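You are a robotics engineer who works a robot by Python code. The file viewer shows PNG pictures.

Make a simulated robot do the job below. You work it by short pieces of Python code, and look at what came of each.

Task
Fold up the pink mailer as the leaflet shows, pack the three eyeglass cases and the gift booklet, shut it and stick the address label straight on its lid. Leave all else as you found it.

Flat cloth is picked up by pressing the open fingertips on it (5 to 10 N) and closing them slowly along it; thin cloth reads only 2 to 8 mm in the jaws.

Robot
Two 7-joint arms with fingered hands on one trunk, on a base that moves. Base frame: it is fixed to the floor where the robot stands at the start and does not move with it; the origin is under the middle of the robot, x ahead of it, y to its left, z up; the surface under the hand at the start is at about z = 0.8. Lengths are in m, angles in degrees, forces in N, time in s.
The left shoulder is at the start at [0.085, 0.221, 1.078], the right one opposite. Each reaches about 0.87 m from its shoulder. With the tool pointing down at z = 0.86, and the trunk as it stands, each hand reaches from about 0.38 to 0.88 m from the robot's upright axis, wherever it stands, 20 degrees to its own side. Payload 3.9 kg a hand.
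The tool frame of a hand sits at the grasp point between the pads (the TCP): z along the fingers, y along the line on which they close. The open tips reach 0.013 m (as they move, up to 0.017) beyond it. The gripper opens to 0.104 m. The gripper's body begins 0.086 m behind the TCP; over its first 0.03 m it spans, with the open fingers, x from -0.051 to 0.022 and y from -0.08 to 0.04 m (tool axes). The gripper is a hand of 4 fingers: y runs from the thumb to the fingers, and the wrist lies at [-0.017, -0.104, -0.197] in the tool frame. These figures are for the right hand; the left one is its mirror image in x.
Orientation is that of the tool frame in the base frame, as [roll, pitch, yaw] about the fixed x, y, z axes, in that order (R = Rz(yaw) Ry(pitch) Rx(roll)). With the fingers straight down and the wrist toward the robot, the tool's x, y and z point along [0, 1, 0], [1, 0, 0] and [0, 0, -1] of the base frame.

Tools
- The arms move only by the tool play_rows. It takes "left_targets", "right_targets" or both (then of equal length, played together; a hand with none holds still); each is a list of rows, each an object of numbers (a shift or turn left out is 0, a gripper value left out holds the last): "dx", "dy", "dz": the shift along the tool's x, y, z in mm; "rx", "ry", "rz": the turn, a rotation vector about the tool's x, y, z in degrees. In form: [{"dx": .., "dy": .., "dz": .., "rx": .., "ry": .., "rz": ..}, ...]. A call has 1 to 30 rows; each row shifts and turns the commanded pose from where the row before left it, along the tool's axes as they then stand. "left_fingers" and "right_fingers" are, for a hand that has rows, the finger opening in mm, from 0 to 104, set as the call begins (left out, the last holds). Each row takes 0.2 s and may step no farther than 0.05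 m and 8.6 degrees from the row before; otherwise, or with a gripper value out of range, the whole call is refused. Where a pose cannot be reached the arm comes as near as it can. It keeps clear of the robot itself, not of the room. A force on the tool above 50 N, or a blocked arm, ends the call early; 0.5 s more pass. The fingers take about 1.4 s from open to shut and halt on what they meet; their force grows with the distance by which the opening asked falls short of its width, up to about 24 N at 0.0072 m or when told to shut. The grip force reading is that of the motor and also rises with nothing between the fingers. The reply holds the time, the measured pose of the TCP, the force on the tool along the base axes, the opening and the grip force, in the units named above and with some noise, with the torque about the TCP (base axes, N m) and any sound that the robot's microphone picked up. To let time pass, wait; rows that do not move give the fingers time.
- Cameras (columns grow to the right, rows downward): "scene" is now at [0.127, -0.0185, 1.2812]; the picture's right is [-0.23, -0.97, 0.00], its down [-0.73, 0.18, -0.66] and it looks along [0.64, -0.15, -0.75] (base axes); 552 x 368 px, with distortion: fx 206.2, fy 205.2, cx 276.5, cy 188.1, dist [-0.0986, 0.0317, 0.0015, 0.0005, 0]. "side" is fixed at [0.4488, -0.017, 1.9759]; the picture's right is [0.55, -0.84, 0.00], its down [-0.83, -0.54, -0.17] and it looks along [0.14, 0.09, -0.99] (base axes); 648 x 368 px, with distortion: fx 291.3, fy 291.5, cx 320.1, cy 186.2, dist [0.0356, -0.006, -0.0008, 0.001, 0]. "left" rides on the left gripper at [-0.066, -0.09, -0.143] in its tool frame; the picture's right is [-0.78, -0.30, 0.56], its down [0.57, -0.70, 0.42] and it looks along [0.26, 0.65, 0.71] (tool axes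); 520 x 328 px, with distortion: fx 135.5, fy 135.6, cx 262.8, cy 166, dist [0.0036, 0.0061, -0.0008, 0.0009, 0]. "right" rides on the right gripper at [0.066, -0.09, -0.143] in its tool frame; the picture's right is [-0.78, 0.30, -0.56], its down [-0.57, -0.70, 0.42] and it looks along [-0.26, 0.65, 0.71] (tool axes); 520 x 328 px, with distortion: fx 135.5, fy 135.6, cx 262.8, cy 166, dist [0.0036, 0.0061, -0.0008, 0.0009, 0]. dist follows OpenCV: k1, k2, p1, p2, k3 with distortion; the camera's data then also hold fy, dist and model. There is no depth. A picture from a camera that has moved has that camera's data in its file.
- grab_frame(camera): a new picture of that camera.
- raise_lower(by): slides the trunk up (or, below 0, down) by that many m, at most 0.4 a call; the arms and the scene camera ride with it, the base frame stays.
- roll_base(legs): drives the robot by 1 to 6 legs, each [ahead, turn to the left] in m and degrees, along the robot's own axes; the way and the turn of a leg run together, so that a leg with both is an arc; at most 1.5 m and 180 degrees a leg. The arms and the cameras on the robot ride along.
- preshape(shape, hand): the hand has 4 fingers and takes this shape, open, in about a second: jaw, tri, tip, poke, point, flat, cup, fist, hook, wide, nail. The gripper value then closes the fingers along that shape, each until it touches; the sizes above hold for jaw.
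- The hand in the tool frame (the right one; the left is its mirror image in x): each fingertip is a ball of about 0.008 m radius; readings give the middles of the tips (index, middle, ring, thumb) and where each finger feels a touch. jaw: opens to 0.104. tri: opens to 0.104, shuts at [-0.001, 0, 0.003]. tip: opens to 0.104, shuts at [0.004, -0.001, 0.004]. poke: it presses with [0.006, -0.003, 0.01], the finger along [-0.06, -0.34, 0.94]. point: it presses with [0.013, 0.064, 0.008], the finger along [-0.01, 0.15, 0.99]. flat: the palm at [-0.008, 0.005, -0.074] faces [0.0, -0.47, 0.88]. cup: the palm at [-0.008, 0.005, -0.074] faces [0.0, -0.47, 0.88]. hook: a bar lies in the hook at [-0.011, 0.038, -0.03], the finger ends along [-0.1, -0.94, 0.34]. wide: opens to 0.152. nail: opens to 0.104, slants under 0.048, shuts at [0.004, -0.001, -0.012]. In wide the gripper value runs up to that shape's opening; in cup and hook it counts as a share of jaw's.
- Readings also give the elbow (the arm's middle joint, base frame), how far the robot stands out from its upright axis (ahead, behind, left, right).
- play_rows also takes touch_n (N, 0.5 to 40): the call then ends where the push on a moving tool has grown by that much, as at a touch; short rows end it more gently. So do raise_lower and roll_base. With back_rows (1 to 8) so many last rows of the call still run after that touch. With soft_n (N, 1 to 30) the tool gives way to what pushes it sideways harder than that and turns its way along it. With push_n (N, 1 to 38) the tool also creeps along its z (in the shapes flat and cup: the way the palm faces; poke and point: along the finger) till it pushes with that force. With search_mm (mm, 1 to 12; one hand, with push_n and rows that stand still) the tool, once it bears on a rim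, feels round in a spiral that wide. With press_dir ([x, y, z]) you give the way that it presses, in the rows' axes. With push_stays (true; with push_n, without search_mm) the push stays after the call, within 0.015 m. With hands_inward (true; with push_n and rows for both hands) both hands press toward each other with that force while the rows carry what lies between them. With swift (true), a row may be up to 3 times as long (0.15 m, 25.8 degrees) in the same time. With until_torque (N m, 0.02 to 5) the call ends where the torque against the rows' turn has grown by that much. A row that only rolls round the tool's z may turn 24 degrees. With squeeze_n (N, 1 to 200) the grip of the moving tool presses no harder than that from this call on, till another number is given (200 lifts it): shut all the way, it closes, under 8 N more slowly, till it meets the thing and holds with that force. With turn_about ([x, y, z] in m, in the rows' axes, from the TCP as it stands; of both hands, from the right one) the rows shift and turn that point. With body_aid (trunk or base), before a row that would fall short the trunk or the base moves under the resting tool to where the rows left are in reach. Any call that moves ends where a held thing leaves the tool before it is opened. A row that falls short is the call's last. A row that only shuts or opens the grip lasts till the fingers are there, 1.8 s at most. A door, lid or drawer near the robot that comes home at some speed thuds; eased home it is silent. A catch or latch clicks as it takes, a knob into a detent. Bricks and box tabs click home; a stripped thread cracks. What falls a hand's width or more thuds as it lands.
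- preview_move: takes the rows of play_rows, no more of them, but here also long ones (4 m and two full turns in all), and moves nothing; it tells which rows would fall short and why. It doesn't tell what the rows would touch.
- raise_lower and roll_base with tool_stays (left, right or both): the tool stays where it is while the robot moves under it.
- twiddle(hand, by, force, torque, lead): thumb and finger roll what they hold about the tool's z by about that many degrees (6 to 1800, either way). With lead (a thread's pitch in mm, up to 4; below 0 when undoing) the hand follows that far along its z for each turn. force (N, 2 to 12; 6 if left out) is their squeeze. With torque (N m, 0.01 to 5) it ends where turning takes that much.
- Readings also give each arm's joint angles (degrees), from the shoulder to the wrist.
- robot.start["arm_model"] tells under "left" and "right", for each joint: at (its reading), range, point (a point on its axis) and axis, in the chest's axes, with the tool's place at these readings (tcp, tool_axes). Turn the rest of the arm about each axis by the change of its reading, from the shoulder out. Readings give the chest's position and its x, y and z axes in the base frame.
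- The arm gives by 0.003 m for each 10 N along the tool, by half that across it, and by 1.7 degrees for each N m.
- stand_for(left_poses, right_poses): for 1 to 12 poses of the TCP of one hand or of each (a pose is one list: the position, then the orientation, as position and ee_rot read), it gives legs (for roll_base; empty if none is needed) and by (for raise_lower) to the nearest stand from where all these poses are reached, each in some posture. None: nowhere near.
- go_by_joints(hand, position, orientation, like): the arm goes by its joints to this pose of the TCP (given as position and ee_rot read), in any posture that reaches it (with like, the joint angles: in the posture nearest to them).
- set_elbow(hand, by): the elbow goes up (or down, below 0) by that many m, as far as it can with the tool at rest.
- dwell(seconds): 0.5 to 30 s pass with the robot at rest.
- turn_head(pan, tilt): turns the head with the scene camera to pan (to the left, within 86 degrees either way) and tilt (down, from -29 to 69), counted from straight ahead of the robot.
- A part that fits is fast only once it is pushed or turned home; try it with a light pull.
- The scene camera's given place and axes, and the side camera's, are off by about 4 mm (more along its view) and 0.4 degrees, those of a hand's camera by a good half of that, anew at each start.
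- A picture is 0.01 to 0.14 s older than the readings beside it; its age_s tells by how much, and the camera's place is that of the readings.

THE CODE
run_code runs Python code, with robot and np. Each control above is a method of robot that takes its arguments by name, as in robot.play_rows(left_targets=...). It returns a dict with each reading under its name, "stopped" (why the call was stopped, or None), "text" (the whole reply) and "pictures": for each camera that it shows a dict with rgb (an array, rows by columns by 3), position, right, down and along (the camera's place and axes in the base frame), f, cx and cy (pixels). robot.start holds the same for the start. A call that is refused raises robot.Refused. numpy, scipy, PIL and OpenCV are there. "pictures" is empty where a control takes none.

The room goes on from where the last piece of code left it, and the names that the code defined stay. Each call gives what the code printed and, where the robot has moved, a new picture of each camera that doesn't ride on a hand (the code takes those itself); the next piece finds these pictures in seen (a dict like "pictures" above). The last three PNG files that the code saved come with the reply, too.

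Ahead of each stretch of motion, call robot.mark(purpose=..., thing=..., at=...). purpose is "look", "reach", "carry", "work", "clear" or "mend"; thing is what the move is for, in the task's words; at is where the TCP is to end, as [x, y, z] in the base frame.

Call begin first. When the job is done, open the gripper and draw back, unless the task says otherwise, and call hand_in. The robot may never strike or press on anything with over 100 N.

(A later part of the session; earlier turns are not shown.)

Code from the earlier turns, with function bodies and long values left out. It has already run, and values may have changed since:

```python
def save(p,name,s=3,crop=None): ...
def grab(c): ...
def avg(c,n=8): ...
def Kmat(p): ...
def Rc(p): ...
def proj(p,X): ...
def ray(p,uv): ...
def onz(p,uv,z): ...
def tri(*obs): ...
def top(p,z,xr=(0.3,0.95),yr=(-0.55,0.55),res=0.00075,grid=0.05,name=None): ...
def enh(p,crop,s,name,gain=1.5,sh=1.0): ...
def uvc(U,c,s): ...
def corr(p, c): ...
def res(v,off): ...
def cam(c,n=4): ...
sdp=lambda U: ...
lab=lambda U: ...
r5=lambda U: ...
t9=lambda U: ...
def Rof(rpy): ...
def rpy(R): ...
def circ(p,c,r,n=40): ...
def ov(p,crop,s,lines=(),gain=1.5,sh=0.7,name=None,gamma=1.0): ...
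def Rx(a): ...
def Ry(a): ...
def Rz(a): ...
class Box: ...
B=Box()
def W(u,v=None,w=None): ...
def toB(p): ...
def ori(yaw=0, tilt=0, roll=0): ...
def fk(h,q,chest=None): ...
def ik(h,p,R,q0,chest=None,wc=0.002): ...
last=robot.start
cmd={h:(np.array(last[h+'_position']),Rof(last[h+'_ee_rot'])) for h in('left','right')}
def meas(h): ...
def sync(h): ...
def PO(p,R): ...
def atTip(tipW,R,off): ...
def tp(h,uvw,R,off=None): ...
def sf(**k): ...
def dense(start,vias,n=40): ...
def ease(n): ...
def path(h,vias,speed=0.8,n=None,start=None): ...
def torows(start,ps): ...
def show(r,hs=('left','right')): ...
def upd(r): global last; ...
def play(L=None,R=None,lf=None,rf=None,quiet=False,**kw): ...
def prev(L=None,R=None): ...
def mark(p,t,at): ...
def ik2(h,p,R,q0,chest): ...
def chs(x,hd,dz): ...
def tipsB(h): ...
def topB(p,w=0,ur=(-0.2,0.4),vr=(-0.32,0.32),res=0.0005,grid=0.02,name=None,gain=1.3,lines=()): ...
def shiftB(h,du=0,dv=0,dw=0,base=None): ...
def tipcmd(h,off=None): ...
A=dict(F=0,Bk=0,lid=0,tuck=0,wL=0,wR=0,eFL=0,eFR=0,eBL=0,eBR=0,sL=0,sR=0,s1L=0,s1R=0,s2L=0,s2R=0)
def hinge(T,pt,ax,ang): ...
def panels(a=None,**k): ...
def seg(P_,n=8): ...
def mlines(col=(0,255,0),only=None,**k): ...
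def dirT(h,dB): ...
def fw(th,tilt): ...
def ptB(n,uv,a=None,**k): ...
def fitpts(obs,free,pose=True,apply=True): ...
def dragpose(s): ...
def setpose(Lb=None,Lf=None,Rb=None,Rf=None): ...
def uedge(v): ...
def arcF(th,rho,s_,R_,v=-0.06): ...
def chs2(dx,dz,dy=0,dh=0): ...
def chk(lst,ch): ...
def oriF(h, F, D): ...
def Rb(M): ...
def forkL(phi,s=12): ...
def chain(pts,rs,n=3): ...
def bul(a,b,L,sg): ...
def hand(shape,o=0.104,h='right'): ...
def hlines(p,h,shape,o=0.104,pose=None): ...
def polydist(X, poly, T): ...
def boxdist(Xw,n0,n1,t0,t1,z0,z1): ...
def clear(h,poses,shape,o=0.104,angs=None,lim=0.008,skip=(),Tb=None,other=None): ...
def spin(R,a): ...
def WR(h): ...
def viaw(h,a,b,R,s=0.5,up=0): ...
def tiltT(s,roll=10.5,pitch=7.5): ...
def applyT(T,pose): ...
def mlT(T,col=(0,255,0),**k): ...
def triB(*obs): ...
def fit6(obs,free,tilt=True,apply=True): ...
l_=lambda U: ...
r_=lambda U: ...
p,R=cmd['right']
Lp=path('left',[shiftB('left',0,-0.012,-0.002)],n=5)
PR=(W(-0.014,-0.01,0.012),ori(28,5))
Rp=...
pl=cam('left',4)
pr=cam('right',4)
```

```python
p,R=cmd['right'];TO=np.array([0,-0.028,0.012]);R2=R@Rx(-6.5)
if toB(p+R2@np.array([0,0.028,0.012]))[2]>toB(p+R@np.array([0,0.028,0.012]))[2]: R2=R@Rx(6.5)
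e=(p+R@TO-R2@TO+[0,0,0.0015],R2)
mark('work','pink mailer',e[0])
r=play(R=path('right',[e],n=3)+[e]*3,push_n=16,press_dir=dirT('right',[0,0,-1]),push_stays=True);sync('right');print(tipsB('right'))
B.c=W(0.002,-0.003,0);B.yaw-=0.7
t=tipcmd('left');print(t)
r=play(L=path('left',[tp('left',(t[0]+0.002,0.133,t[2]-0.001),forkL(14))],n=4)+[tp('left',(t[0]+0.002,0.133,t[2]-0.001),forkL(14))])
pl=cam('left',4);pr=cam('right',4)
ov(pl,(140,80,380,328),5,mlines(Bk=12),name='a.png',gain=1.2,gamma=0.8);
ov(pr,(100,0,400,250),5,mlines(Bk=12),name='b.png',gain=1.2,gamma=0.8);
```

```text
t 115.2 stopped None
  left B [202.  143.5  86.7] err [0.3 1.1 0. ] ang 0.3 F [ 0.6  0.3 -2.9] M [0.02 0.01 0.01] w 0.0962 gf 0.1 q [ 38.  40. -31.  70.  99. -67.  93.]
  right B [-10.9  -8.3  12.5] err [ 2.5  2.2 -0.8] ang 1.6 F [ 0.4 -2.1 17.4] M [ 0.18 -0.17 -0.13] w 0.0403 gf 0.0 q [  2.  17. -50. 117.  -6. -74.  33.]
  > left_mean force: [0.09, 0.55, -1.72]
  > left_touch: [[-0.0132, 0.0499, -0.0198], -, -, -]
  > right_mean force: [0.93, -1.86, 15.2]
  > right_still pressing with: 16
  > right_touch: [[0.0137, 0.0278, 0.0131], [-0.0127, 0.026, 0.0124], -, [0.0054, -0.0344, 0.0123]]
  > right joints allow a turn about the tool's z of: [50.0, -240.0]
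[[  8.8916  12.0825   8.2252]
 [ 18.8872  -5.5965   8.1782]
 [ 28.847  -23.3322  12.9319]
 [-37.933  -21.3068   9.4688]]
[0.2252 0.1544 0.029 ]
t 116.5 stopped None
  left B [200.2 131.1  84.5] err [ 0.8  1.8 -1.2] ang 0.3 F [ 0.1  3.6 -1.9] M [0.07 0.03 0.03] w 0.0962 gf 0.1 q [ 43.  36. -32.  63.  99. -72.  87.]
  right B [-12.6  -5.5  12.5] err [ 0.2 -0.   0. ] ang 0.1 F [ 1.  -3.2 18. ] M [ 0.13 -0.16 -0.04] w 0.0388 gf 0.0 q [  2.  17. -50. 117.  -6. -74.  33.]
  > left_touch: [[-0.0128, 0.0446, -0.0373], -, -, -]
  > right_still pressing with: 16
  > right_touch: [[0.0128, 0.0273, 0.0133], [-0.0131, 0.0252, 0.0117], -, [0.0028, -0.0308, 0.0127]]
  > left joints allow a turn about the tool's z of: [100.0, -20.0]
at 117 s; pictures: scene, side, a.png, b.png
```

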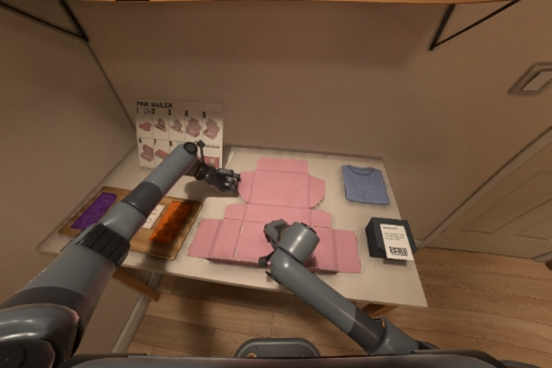

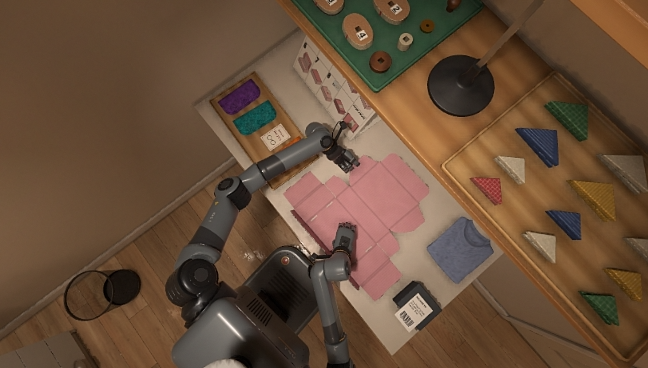

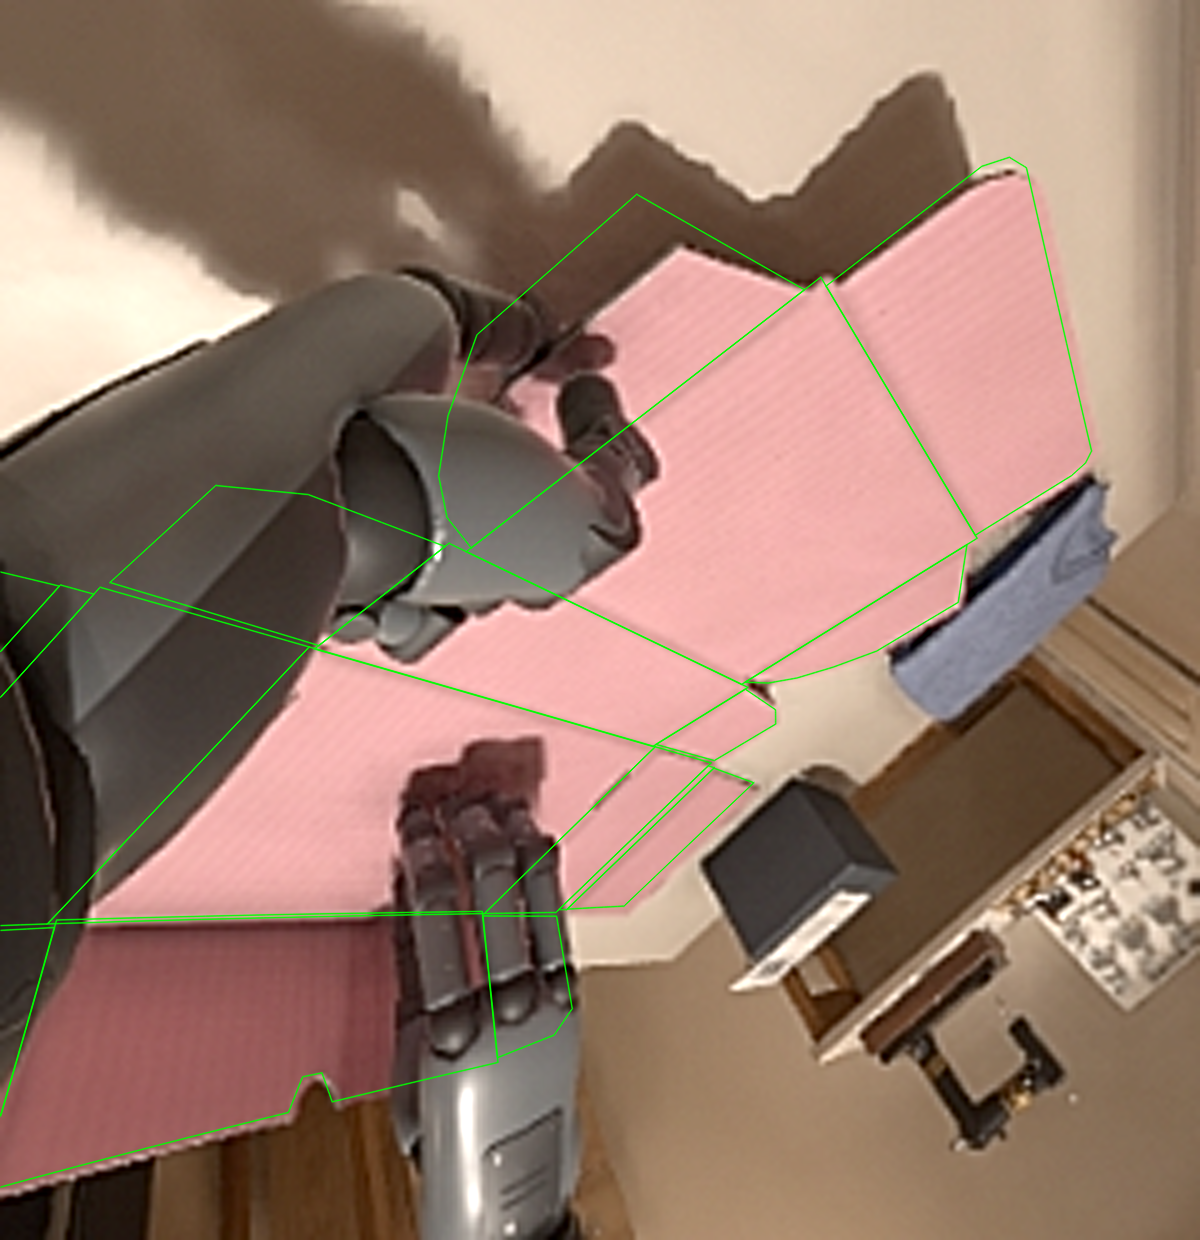

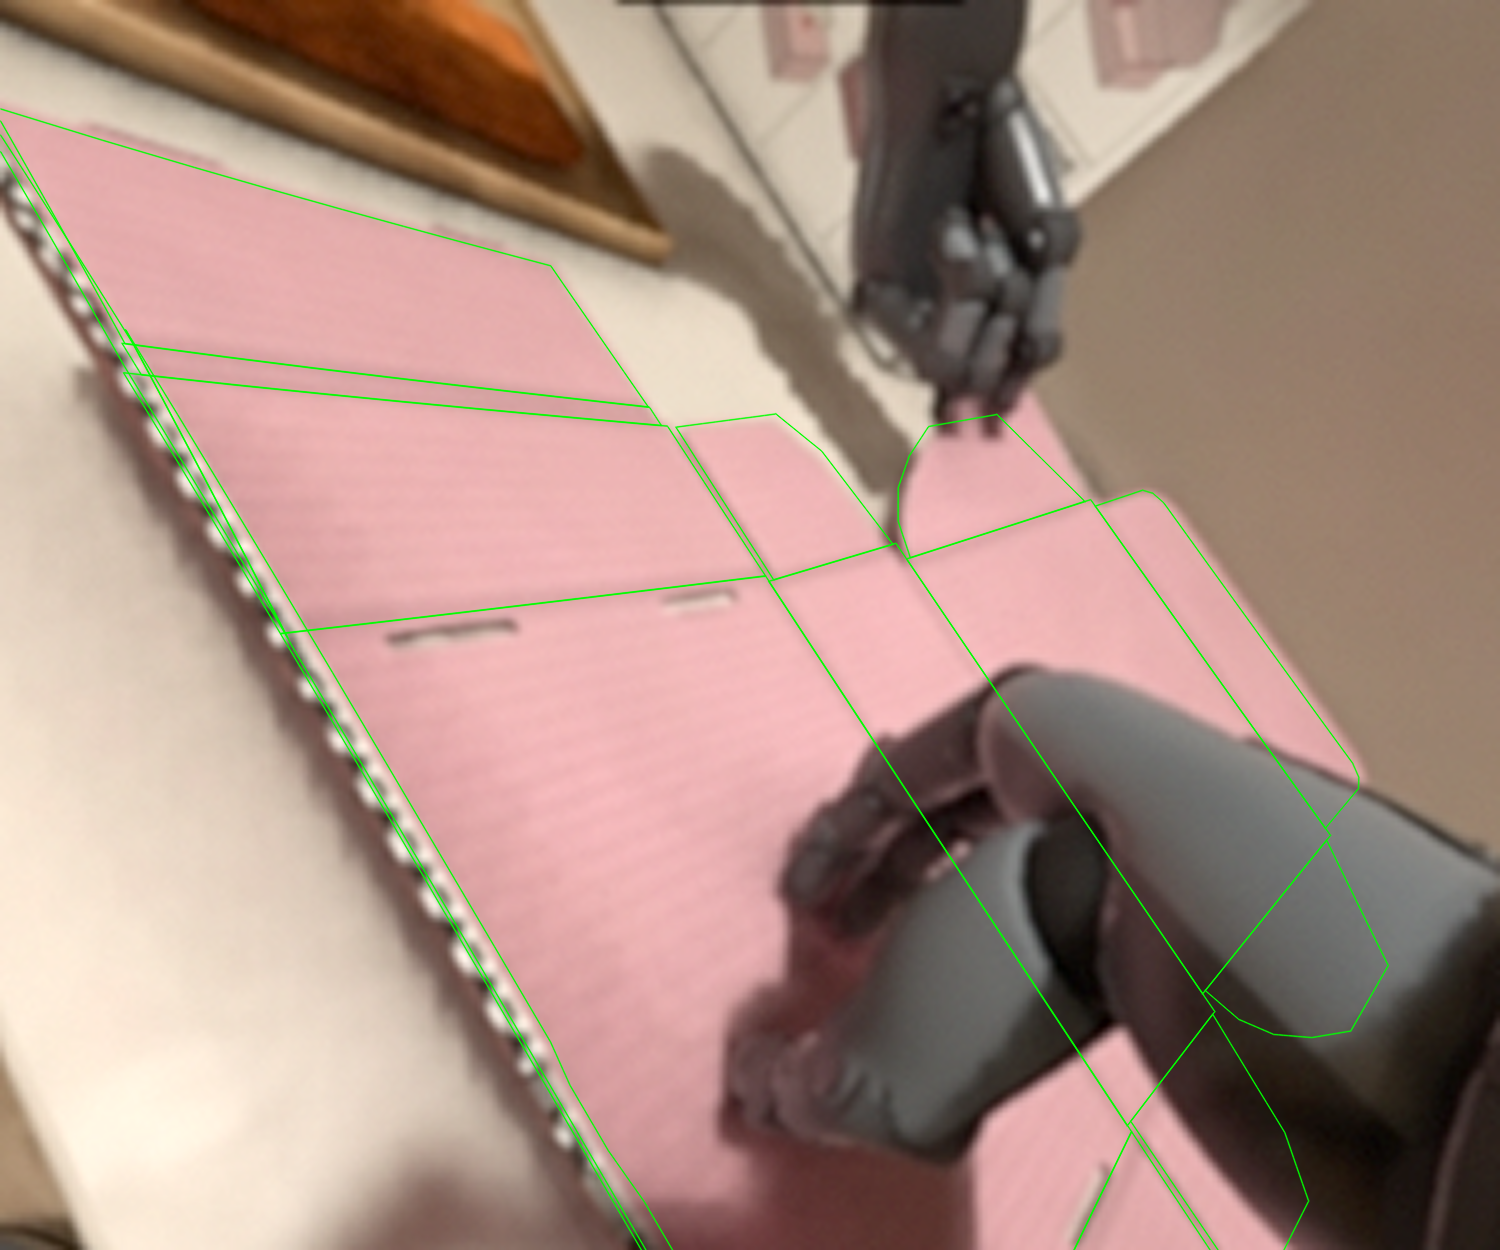

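```python
def lidarc(th,phi=None,v=0.132,rho=0.152,s=12):
    a=np.radians(th); return tp('left',(0.079+rho*np.cos(a),v,-0.001+rho*np.sin(a)),forkL(th+3 if phi is None else phi,s))
Lp=[lidarc(t,s=14) for t in(13,17,23,30,37,44,51,57,60)]
mark('work','pink mailer',lidarc(105)[0])
r=play(L=Lp+[Lp[-1]]*2)
pl=cam('left',4);pr=cam('right',4)
ov(pl,(140,60,520,328),4,mlines(Bk=55,lid=12,wL=15),name='a.png',gain=1.2,gamma=0.8);
ov(pr,(100,0,400,250),5,mlines(Bk=55,lid=12,wL=15),name='b.png',gain=1.2,gamma=0.8);
```

```text
t 119.2 stopped None
  left B [ 93.2 126.3 147.7] err [-0.1  0.2  0.3] ang 0.6 F [ 1.3  2.5 -2.7] M [-0.04  0.05  0.12] w 0.0 gf 0.2 q [  4.  48. -17. 112.  96. -37.  60.]
  right B [-13.   -5.5  12.5] err [-0.1 -0.   0. ] ang 0.3 F [-0.4 -2.9 18.1] M [ 0.1  -0.26 -0.01] w 0.04 gf 0.1 q [  2.  17. -50. 117.  -7. -74.  33.]
  > left_mean force: [1.95, 1.93, -1.56]
  > left_touch: [[-0.0128, 0.0552, 0.0021], -, -, -]
  > right_mean force: [-1.43, -3.24, 16.31]
  > right_still pressing with: 16
  > right_touch: [[0.0143, 0.0283, 0.0136], [-0.0131, 0.0263, 0.0127], -, [0.0039, -0.0317, 0.0126]]
  > left joints allow a turn about the tool's z of: [130.0, -140.0]
at 119 s; pictures: scene, side, a.png, b.png
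```

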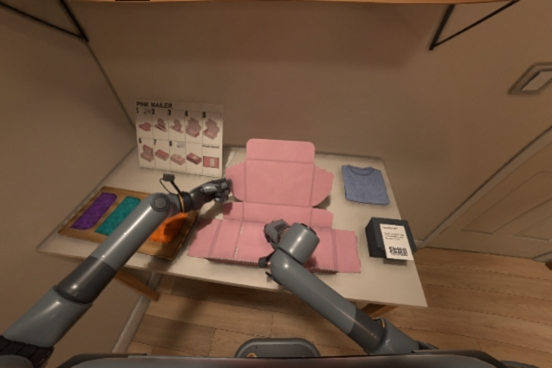

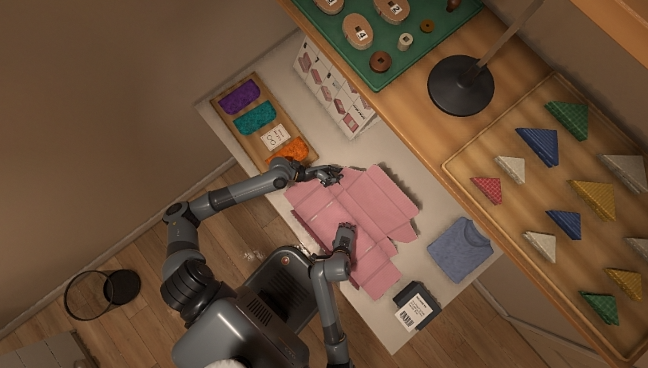

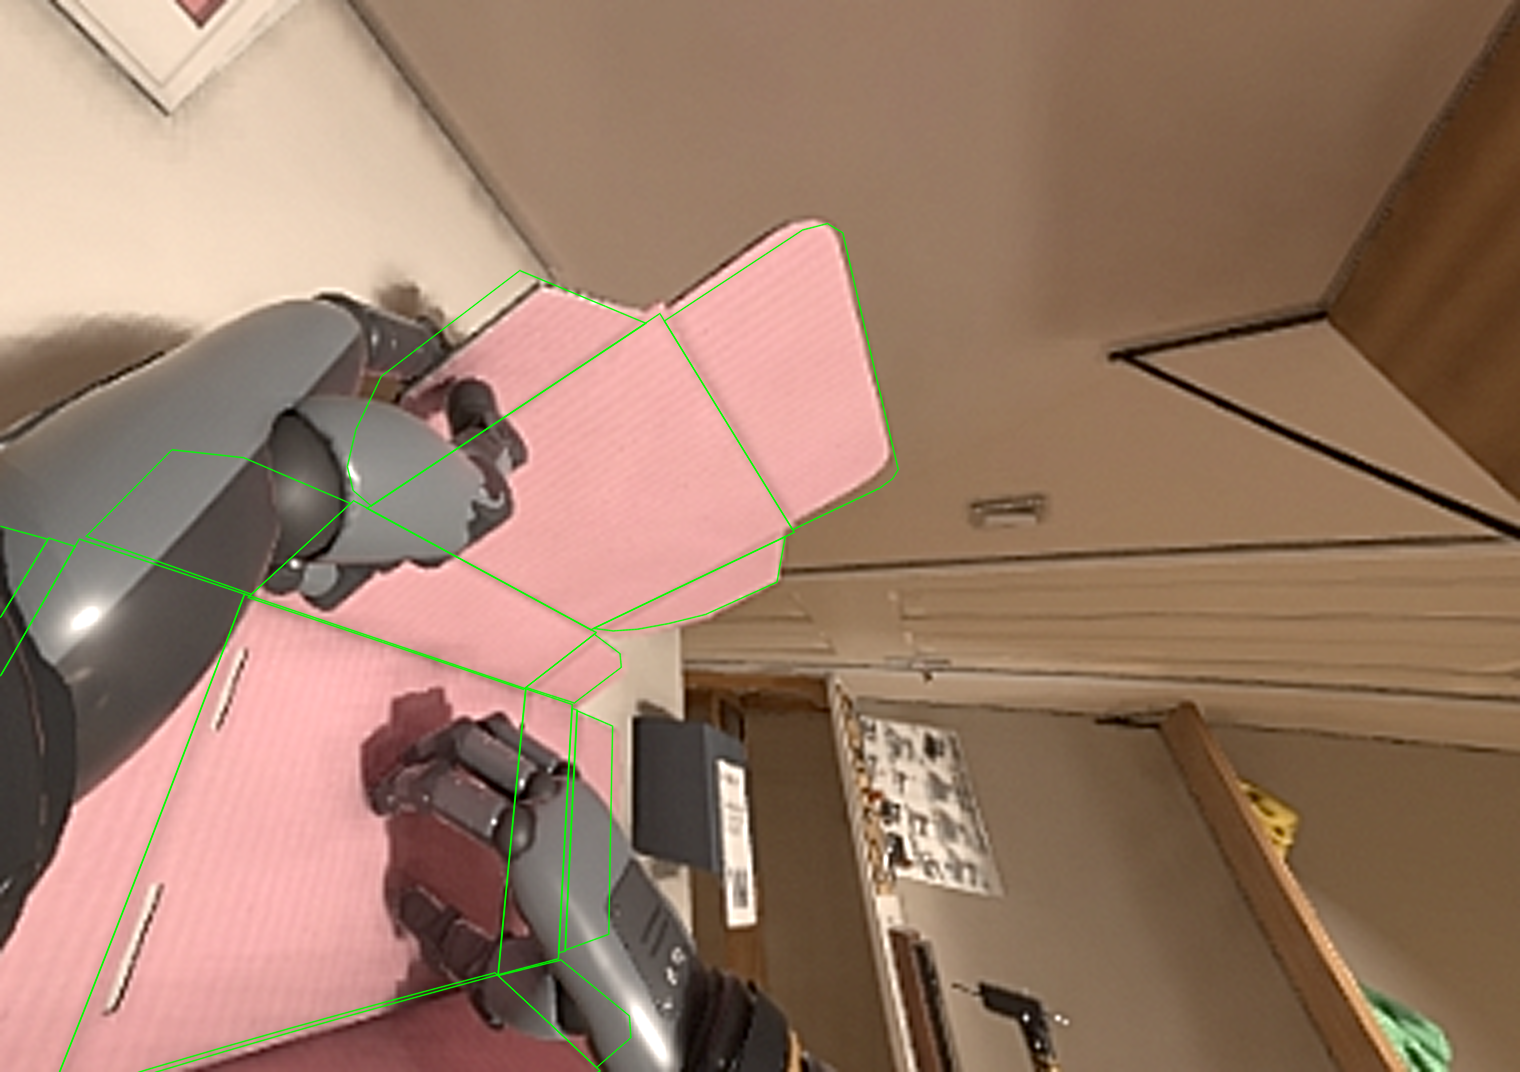

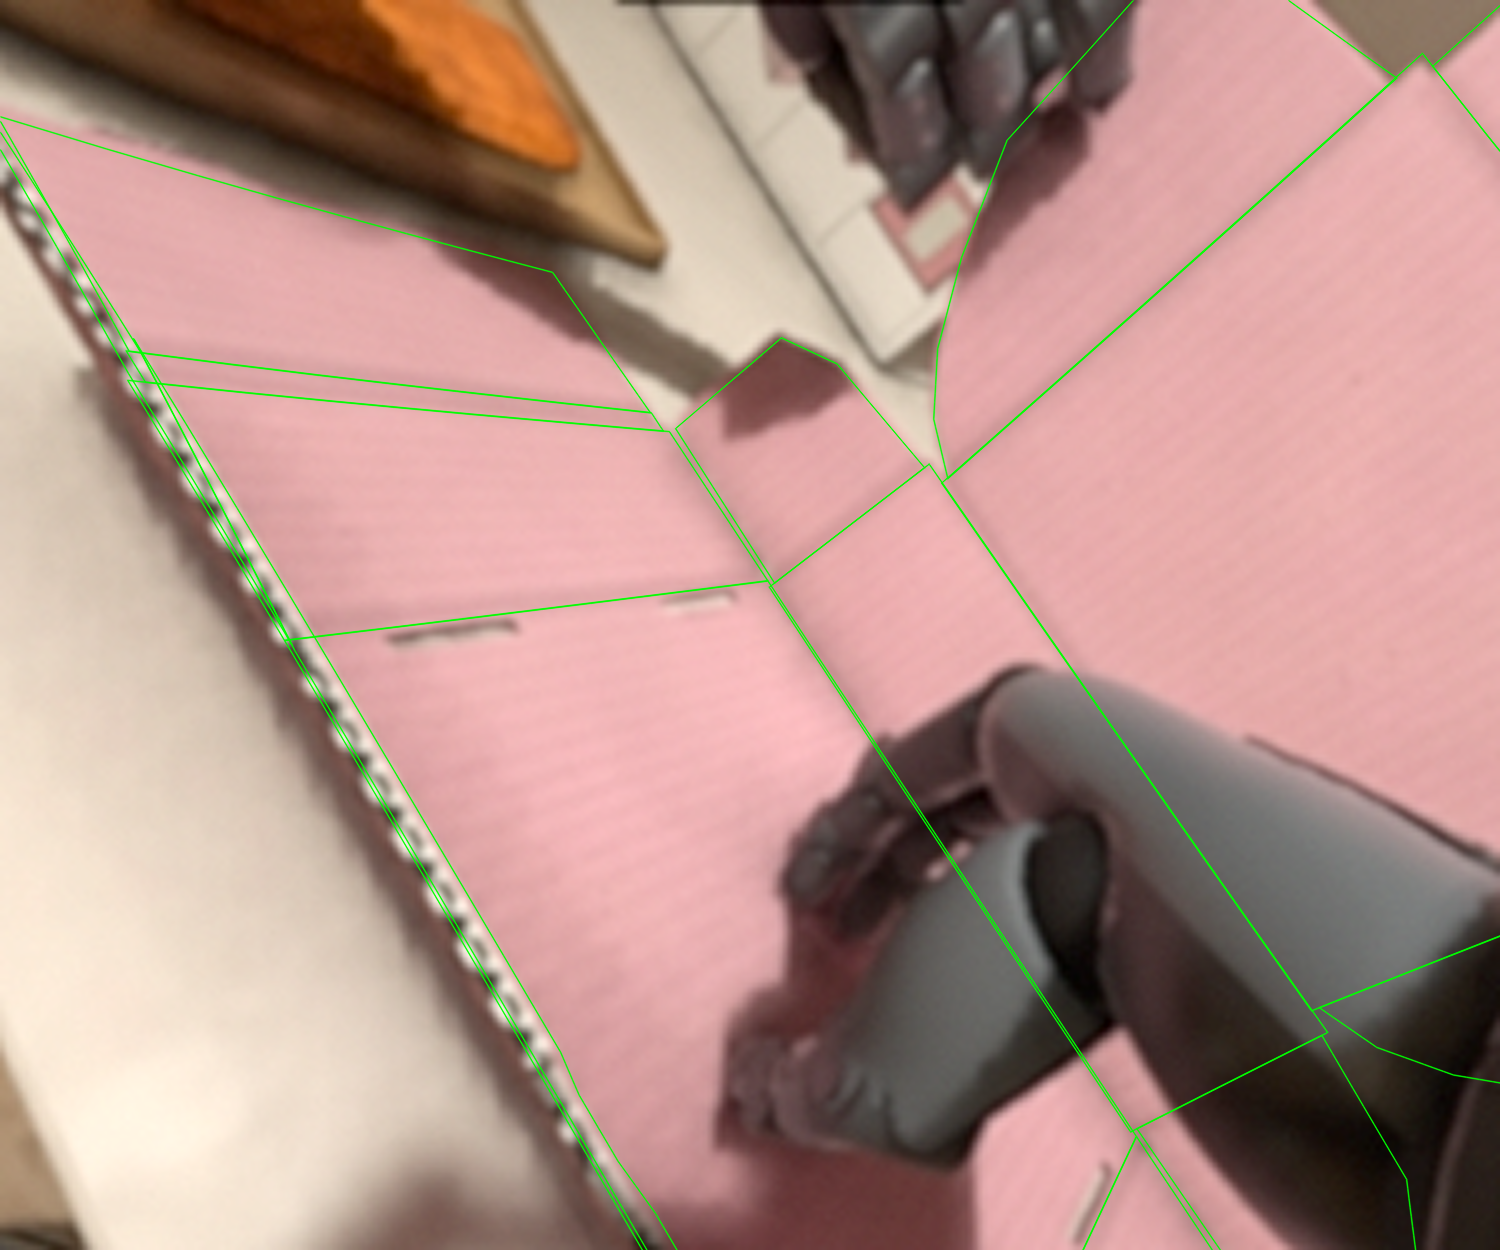

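```python
A.update(Bk=55,lid=11,wL=22)
def lidarc2(th,v=0.132):
    # hand stops rolling with the lid past 95 and lets the finger slope down
    phi=th+3 if th<=92 else 95+(th-92)*0.42
    sl_=max(0,th-92)*0.4; a=np.radians(th);rho=0.152
    return tp('left',(0.079+rho*np.cos(a),v,-0.001+rho*np.sin(a)),Rb(Rx(sl_))@forkL(phi,14))
ths=[64,71,78,85,92,98,102]
Lp=[lidarc2(t) for t in ths]
an=[dict(Bk=t-2,lid=11,wL=20) for t in ths]
clear('left',Lp,'point',angs=an,skip=('wL',),other=('right','jaw',0.04,meas('right')))
clear('right',[meas('right')]*len(ths),'jaw',0.04,angs=an,skip=('base',),lim=0.012)
ths2=[102,112,122,130,136,140]
Lp2=[lidarc2(t) for t in ths2];an=[dict(Bk=t-2,lid=11,wL=20) for t in ths2]
clear('left',Lp2,'point',angs=an,lim=0.003)
HR=(W(0.0,-0.228,0.012),ori(8,1.5))
clear('right',[HR]*len(ths2),'jaw',0.09,angs=an,lim=0.015,skip=('s2R','s1R','sR'))
prev(L=Lp+path('left',Lp2[1:],start=Lp[-1],speed=0.9));
```

```text
left clear
    right ('index', 'table') [(0, 3), (1, 3), (2, 3), (3, 3), (4, 3), (5, 3), (6, 3)]
    right ('middle', 'table') [(0, 3), (1, 3), (2, 3), (3, 3), (4, 3), (5, 3), (6, 3)]
    right ('ring', 'table') [(0, 7), (1, 7), (2, 7), (3, 7), (4, 7), (5, 7), (6, 7)]
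    right ('thumb', 'table') [(0, 5), (1, 5), (2, 5), (3, 5), (4, 5), (5, 5), (6, 5)]
    left ('middle', 'wL') [(0, 2), (1, 2), (2, 1), (3, -2), (4, -4), (5, -5)]
    left ('thumb', 'wL') [(0, -3), (1, -6), (2, -9), (3, -6), (4, -9), (5, -9)]
    left ('ring', 'eFL') [(4, 3), (5, -3)]
    left ('middle', 'eFL') [(5, -5)]
    right ('index', 'table') [(0, 4), (1, 4), (2, 4), (3, 4), (4, 4), (5, 4)]
    right ('middle', 'table') [(0, 4), (1, 4), (2, 4), (3, 4), (4, 4), (5, 4)]
    right ('ring', 'table') [(0, 8), (1, 8), (2, 8), (3, 8), (4, 8), (5, 8)]
    right ('thumb', 'table') [(0, 3), (1, 3), (2, 3), (3, 3), (4, 3), (5, 3)]
    right ('index', 'eBR') [(1, 11), (2, 7), (3, 6), (4, 6), (5, 6)]
every row is in reach
left fingertips at the last pose, as now bent (base frame): [[0.511, 0.057, 0.898], [0.474, 0.134, 0.865], [0.481, 0.143, 0.848], [0.486, 0.09, 0.896]]
at 119 s; pictures: scene, side
```

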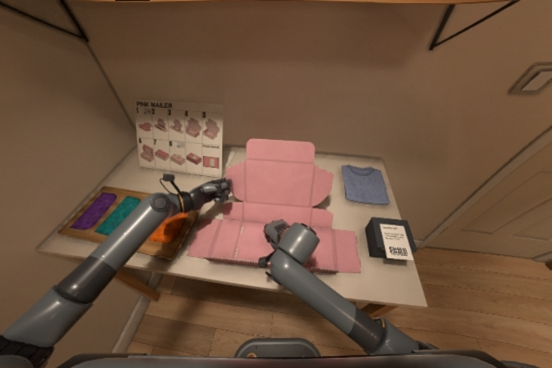

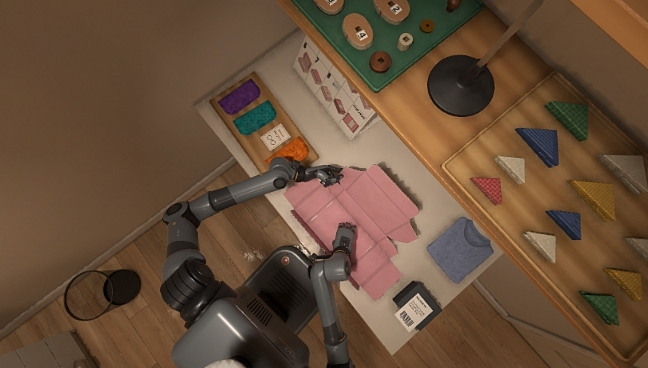

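```python
import inspect
ps=cam('scene',4);pd=cam('side',4)
ov(ps,(100,40,452,330),3,mlines(),name='a.png',gain=1.2)
ov(pd,(200,40,520,330),3,mlines(),name='b.png',gain=1.2)
```

```text
at 119 s; pictures: a.png, b.png
```

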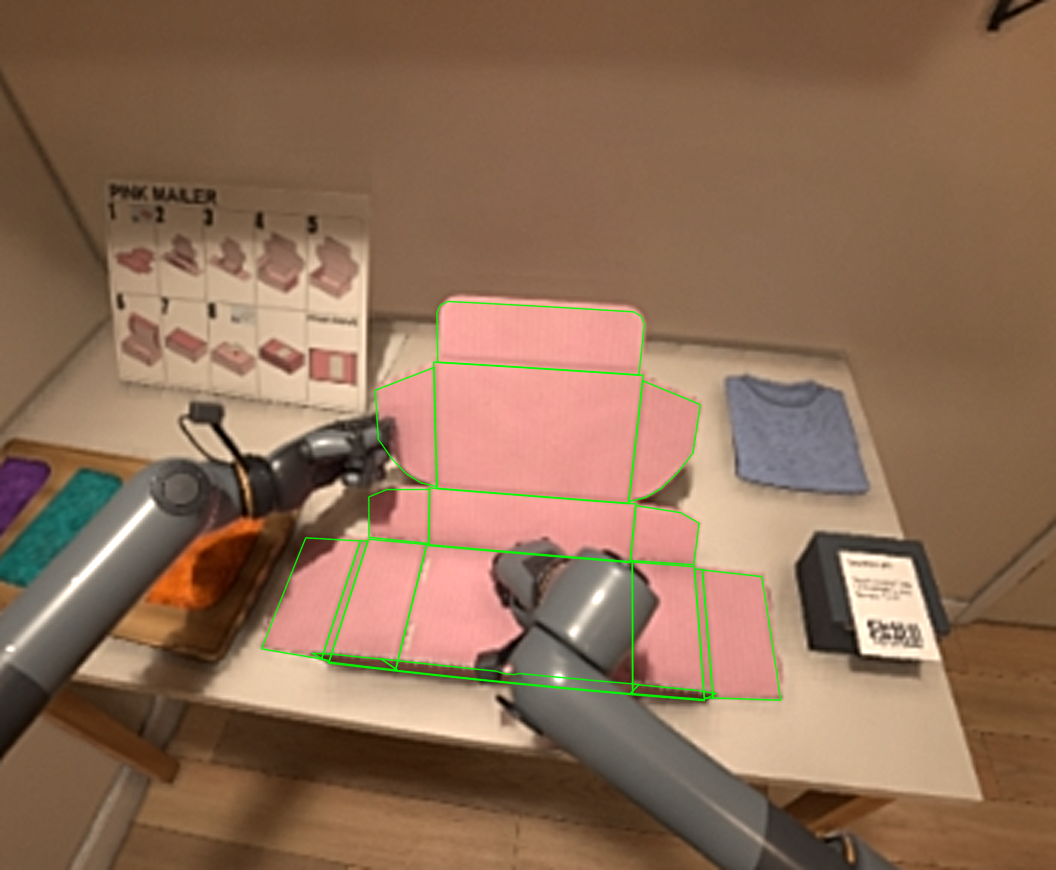

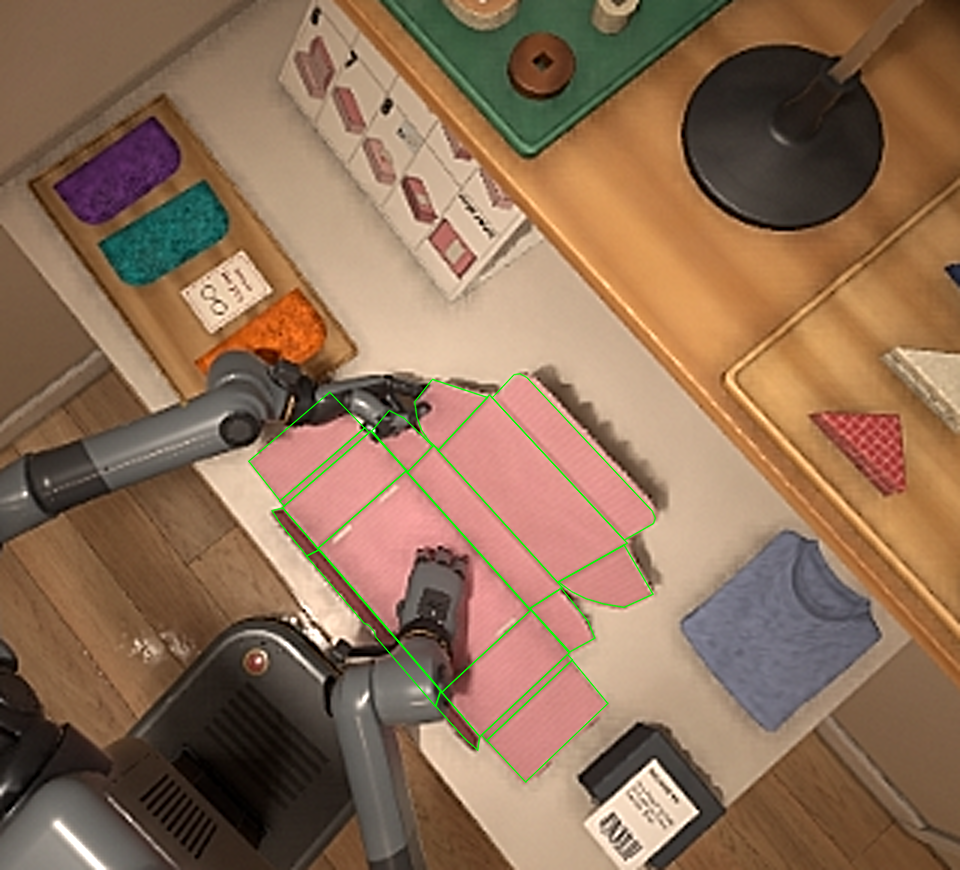

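```python
Lp=[lidarc2(t) for t in (64,71,78,85,92,98,102)]
mark('work','pink mailer: back wall up',Lp[-1][0])
r=play(L=Lp)
ps=cam('scene',4);pd=cam('side',4)
ov(ps,(100,20,452,330),3,mlines(Bk=97,lid=11),name='a.png',gain=1.2)
ov(pd,(200,40,520,330),3,mlines(Bk=97,lid=11),name='b.png',gain=1.2)
```

```text
t 121.1 stopped None
  left B [-10.9 127.3 125. ] err [ 1.3 -0.5  0.5] ang 0.2 F [ 1.3  1.1 -0.9] M [-0.06  0.03  0.01] w 0.0 gf 0.1 q [-18.  27.   1. 115. 116. -49.  -5.]
  right B [-13.2  -5.6  12.5] err [-0.3 -0.1  0. ] ang 0.3 F [-0.9 -3.7 16.1] M [ 0.28 -0.35 -0.08] w 0.0413 gf 0.1 q [  2.  17. -50. 117.  -7. -74.  33.]
  > left_touch: [[-0.0127, 0.0411, -0.04], -, -, -]
  > right_still pressing with: 16
  > right_touch: [[0.0136, 0.0292, 0.0134], [-0.0127, 0.0252, 0.013], -, -]
  > left joints allow a turn about the tool's z of: [160.0, -200.0]
at 121 s; pictures: scene, side, a.png, b.png
```

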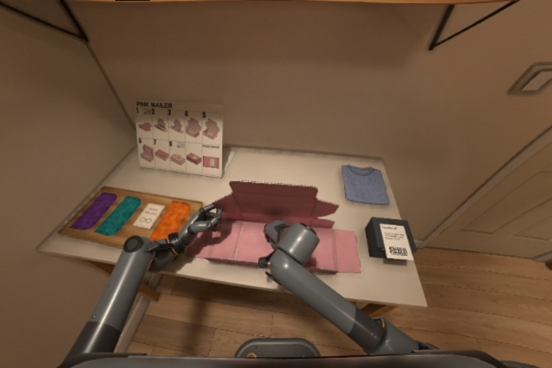

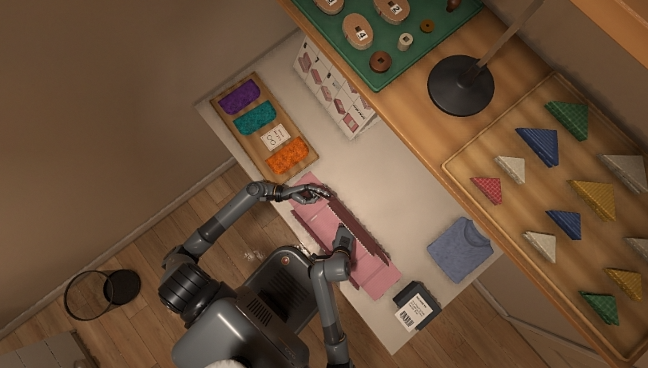

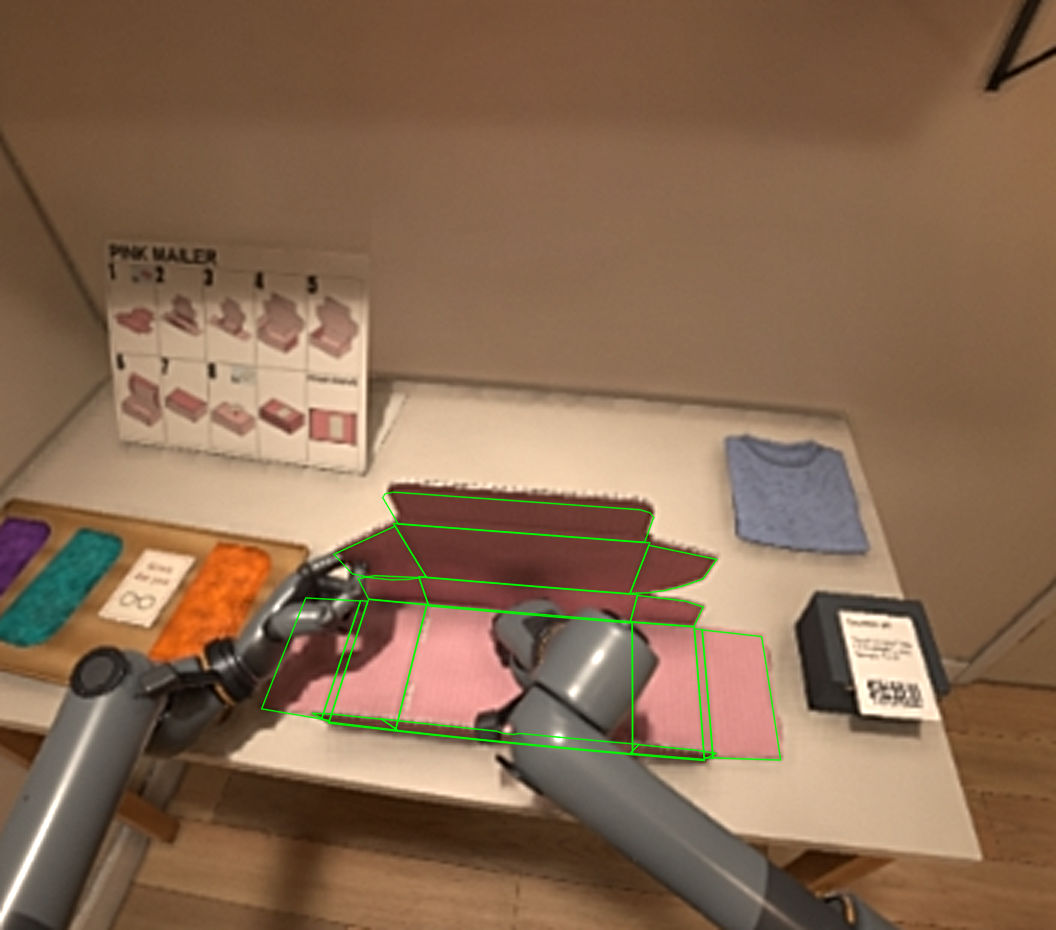

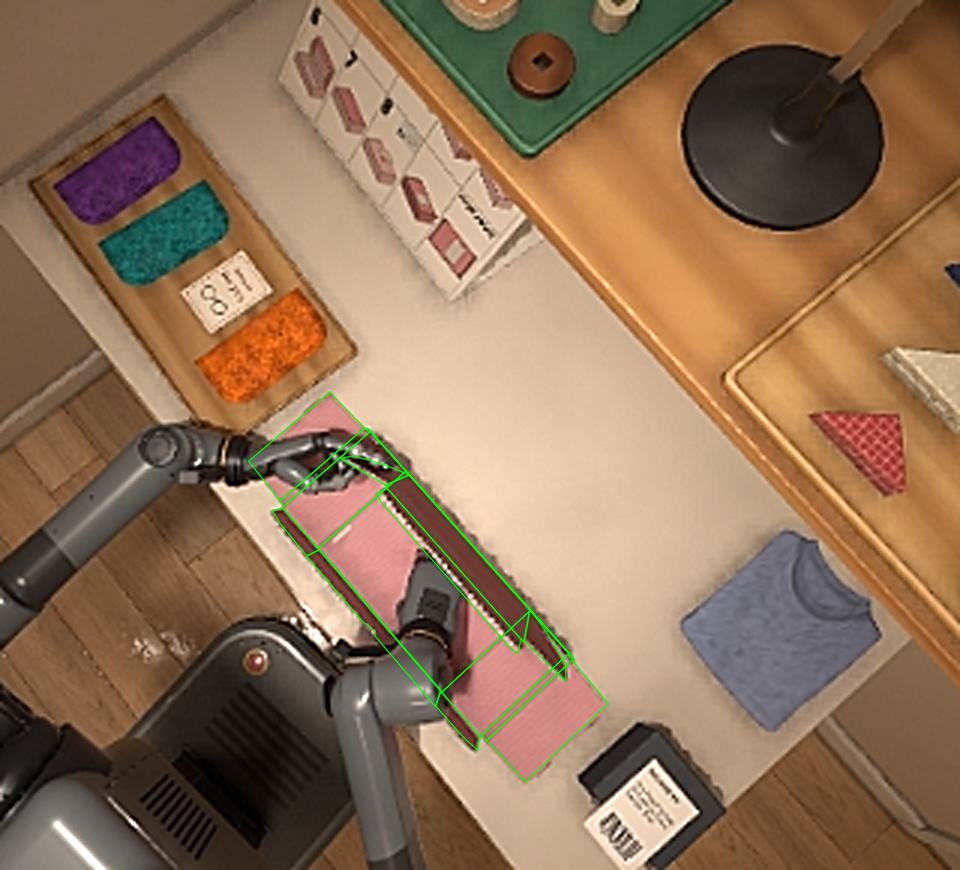

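```python
A.update(Bk=97,lid=9)
Lr=[lidarc2(t) for t in (98,90,82,74,66,58,50,44,41)]
HR=(W(0,-0.226,0.0125),ori(6,1.5))
print(toB(cmd['right'][0]), last['right_fingertips'])
v=[shiftB('right',0,-0.004,0.03),(W(-0.005,-0.12,0.05),ori(17,1)),(W(0,-0.222,0.036),HR[1]),(W(0,-0.226,0.018),HR[1])]
Rp=path('right',v,0.8);print(len(Rp))
clear('right',Rp,'jaw',0.1,angs=dict(Bk=40,lid=3))
ths=[48,55,62,69,76,83,90,97,104,111,118,125,131,136,140]
L2=[lidarc2(t) for t in ths]
an=[dict(Bk=min(t-5,135),lid=10,wL=22) for t in ths]
clear('left',L2,'point',angs=an)
clear('right',[HR]*len(ths),'jaw',0.1,angs=an,skip=('s2R',),lim=0.015)
prev(R=Rp)
```

```text
[-0.0129 -0.0055  0.0125] [[0.0089, 0.0273, 0.0037], [-0.011, 0.0276, 0.0048], [-0.0318, 0.0282, -0.0009], [-0.0001, -0.0297, 0.0031]]
10
    right ('thumb', 's2R') [(9, 6)]
    left ('index', 'wL') ((0, -1), '..', (0, -1), '..', (14, 0))
    left ('thumb', 'wL') ((0, 6), '..', (14, -8), '..', (14, -8))
    left ('middle', 'wL') [(8, 8), (10, 8), (11, 6), (12, 5), (13, 3), (14, 2)]
    left ('middle', 'eFL') [(13, 4), (14, -5)]
    left ('ring', 'eFL') [(13, 3), (14, -3)]
    left ('thumb', 'eFL') [(14, 6)]
    right ('index', 'table') ((0, 5), '..', (0, 5), '..', (14, 5))
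    right ('index', 'sR') ((0, 9), '..', (0, 9), '..', (14, 9))
    right ('index', 's1R') ((0, 3), '..', (0, 3), '..', (14, 3))
    right ('middle', 'table') ((0, 5), '..', (0, 5), '..', (14, 5))
    right ('ring', 'table') ((0, 9), '..', (0, 9), '..', (14, 9))
    right ('thumb', 'table') ((0, 3), '..', (0, 3), '..', (14, 3))
    right ('index', 'eBR') [(9, 13), (10, 9), (11, 6), (12, 5), (13, 5), (14, 5)]
every row is in reach
right fingertips at the last pose, as now bent (base frame): [[0.478, -0.293, 0.812], [0.474, -0.313, 0.812], [0.471, -0.334, 0.816], [0.419, -0.293, 0.812]]
at 121 s; pictures: scene, side
```

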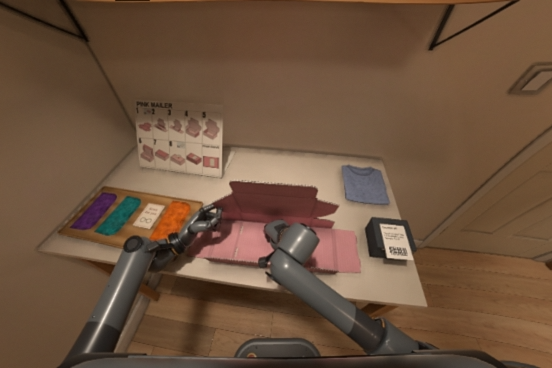

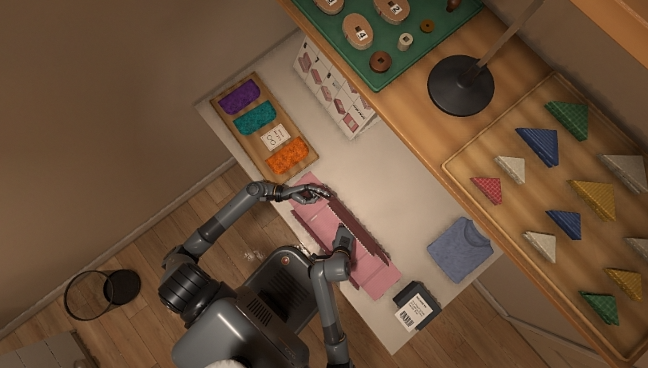

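```python
mark('work','pink mailer: back wall up',Lr[-1][0])
r=play(L=Lr)
ps=cam('scene',4);pd=cam('side',4)
ov(ps,(100,20,452,330),3,mlines(Bk=40,lid=0,wL=5),name='a.png',gain=1.2)
ov(pd,(200,40,520,330),3,mlines(Bk=40,lid=0,wL=5),name='b.png',gain=1.2)
```

```text
t 124.1 stopped None
  left B [142.9 125.4 133.2] err [ 2.  -0.7 -1.5] ang 0.4 F [ 1.1  0.  -0.1] M [ 0.01 -0.01 -0.03] w 0.0 gf 0.1 q [ 21.  50. -27.  99.  96. -46.  78.]
  right B [-13.1  -5.5  12.7] err [-0.2  0.   0.2] ang 0.4 F [ 1.3 -2.2 14.8] M [ 0.2  -0.37 -0.07] w 0.0398 gf 0.0 q [  2.  17. -50. 117.  -6. -74.  33.]
  > left_touch: [[-0.0119, 0.0386, -0.0441], -, -, -]
  > right_still pressing with: 16
  > right_touch: [[0.013, 0.0288, 0.0135], [-0.0132, 0.0261, 0.0131], -, [0.0036, -0.0325, 0.0129]]
  > left joints allow a turn about the tool's z of: [120.0, -100.0]
at 124 s; pictures: scene, side, a.png, b.png
```

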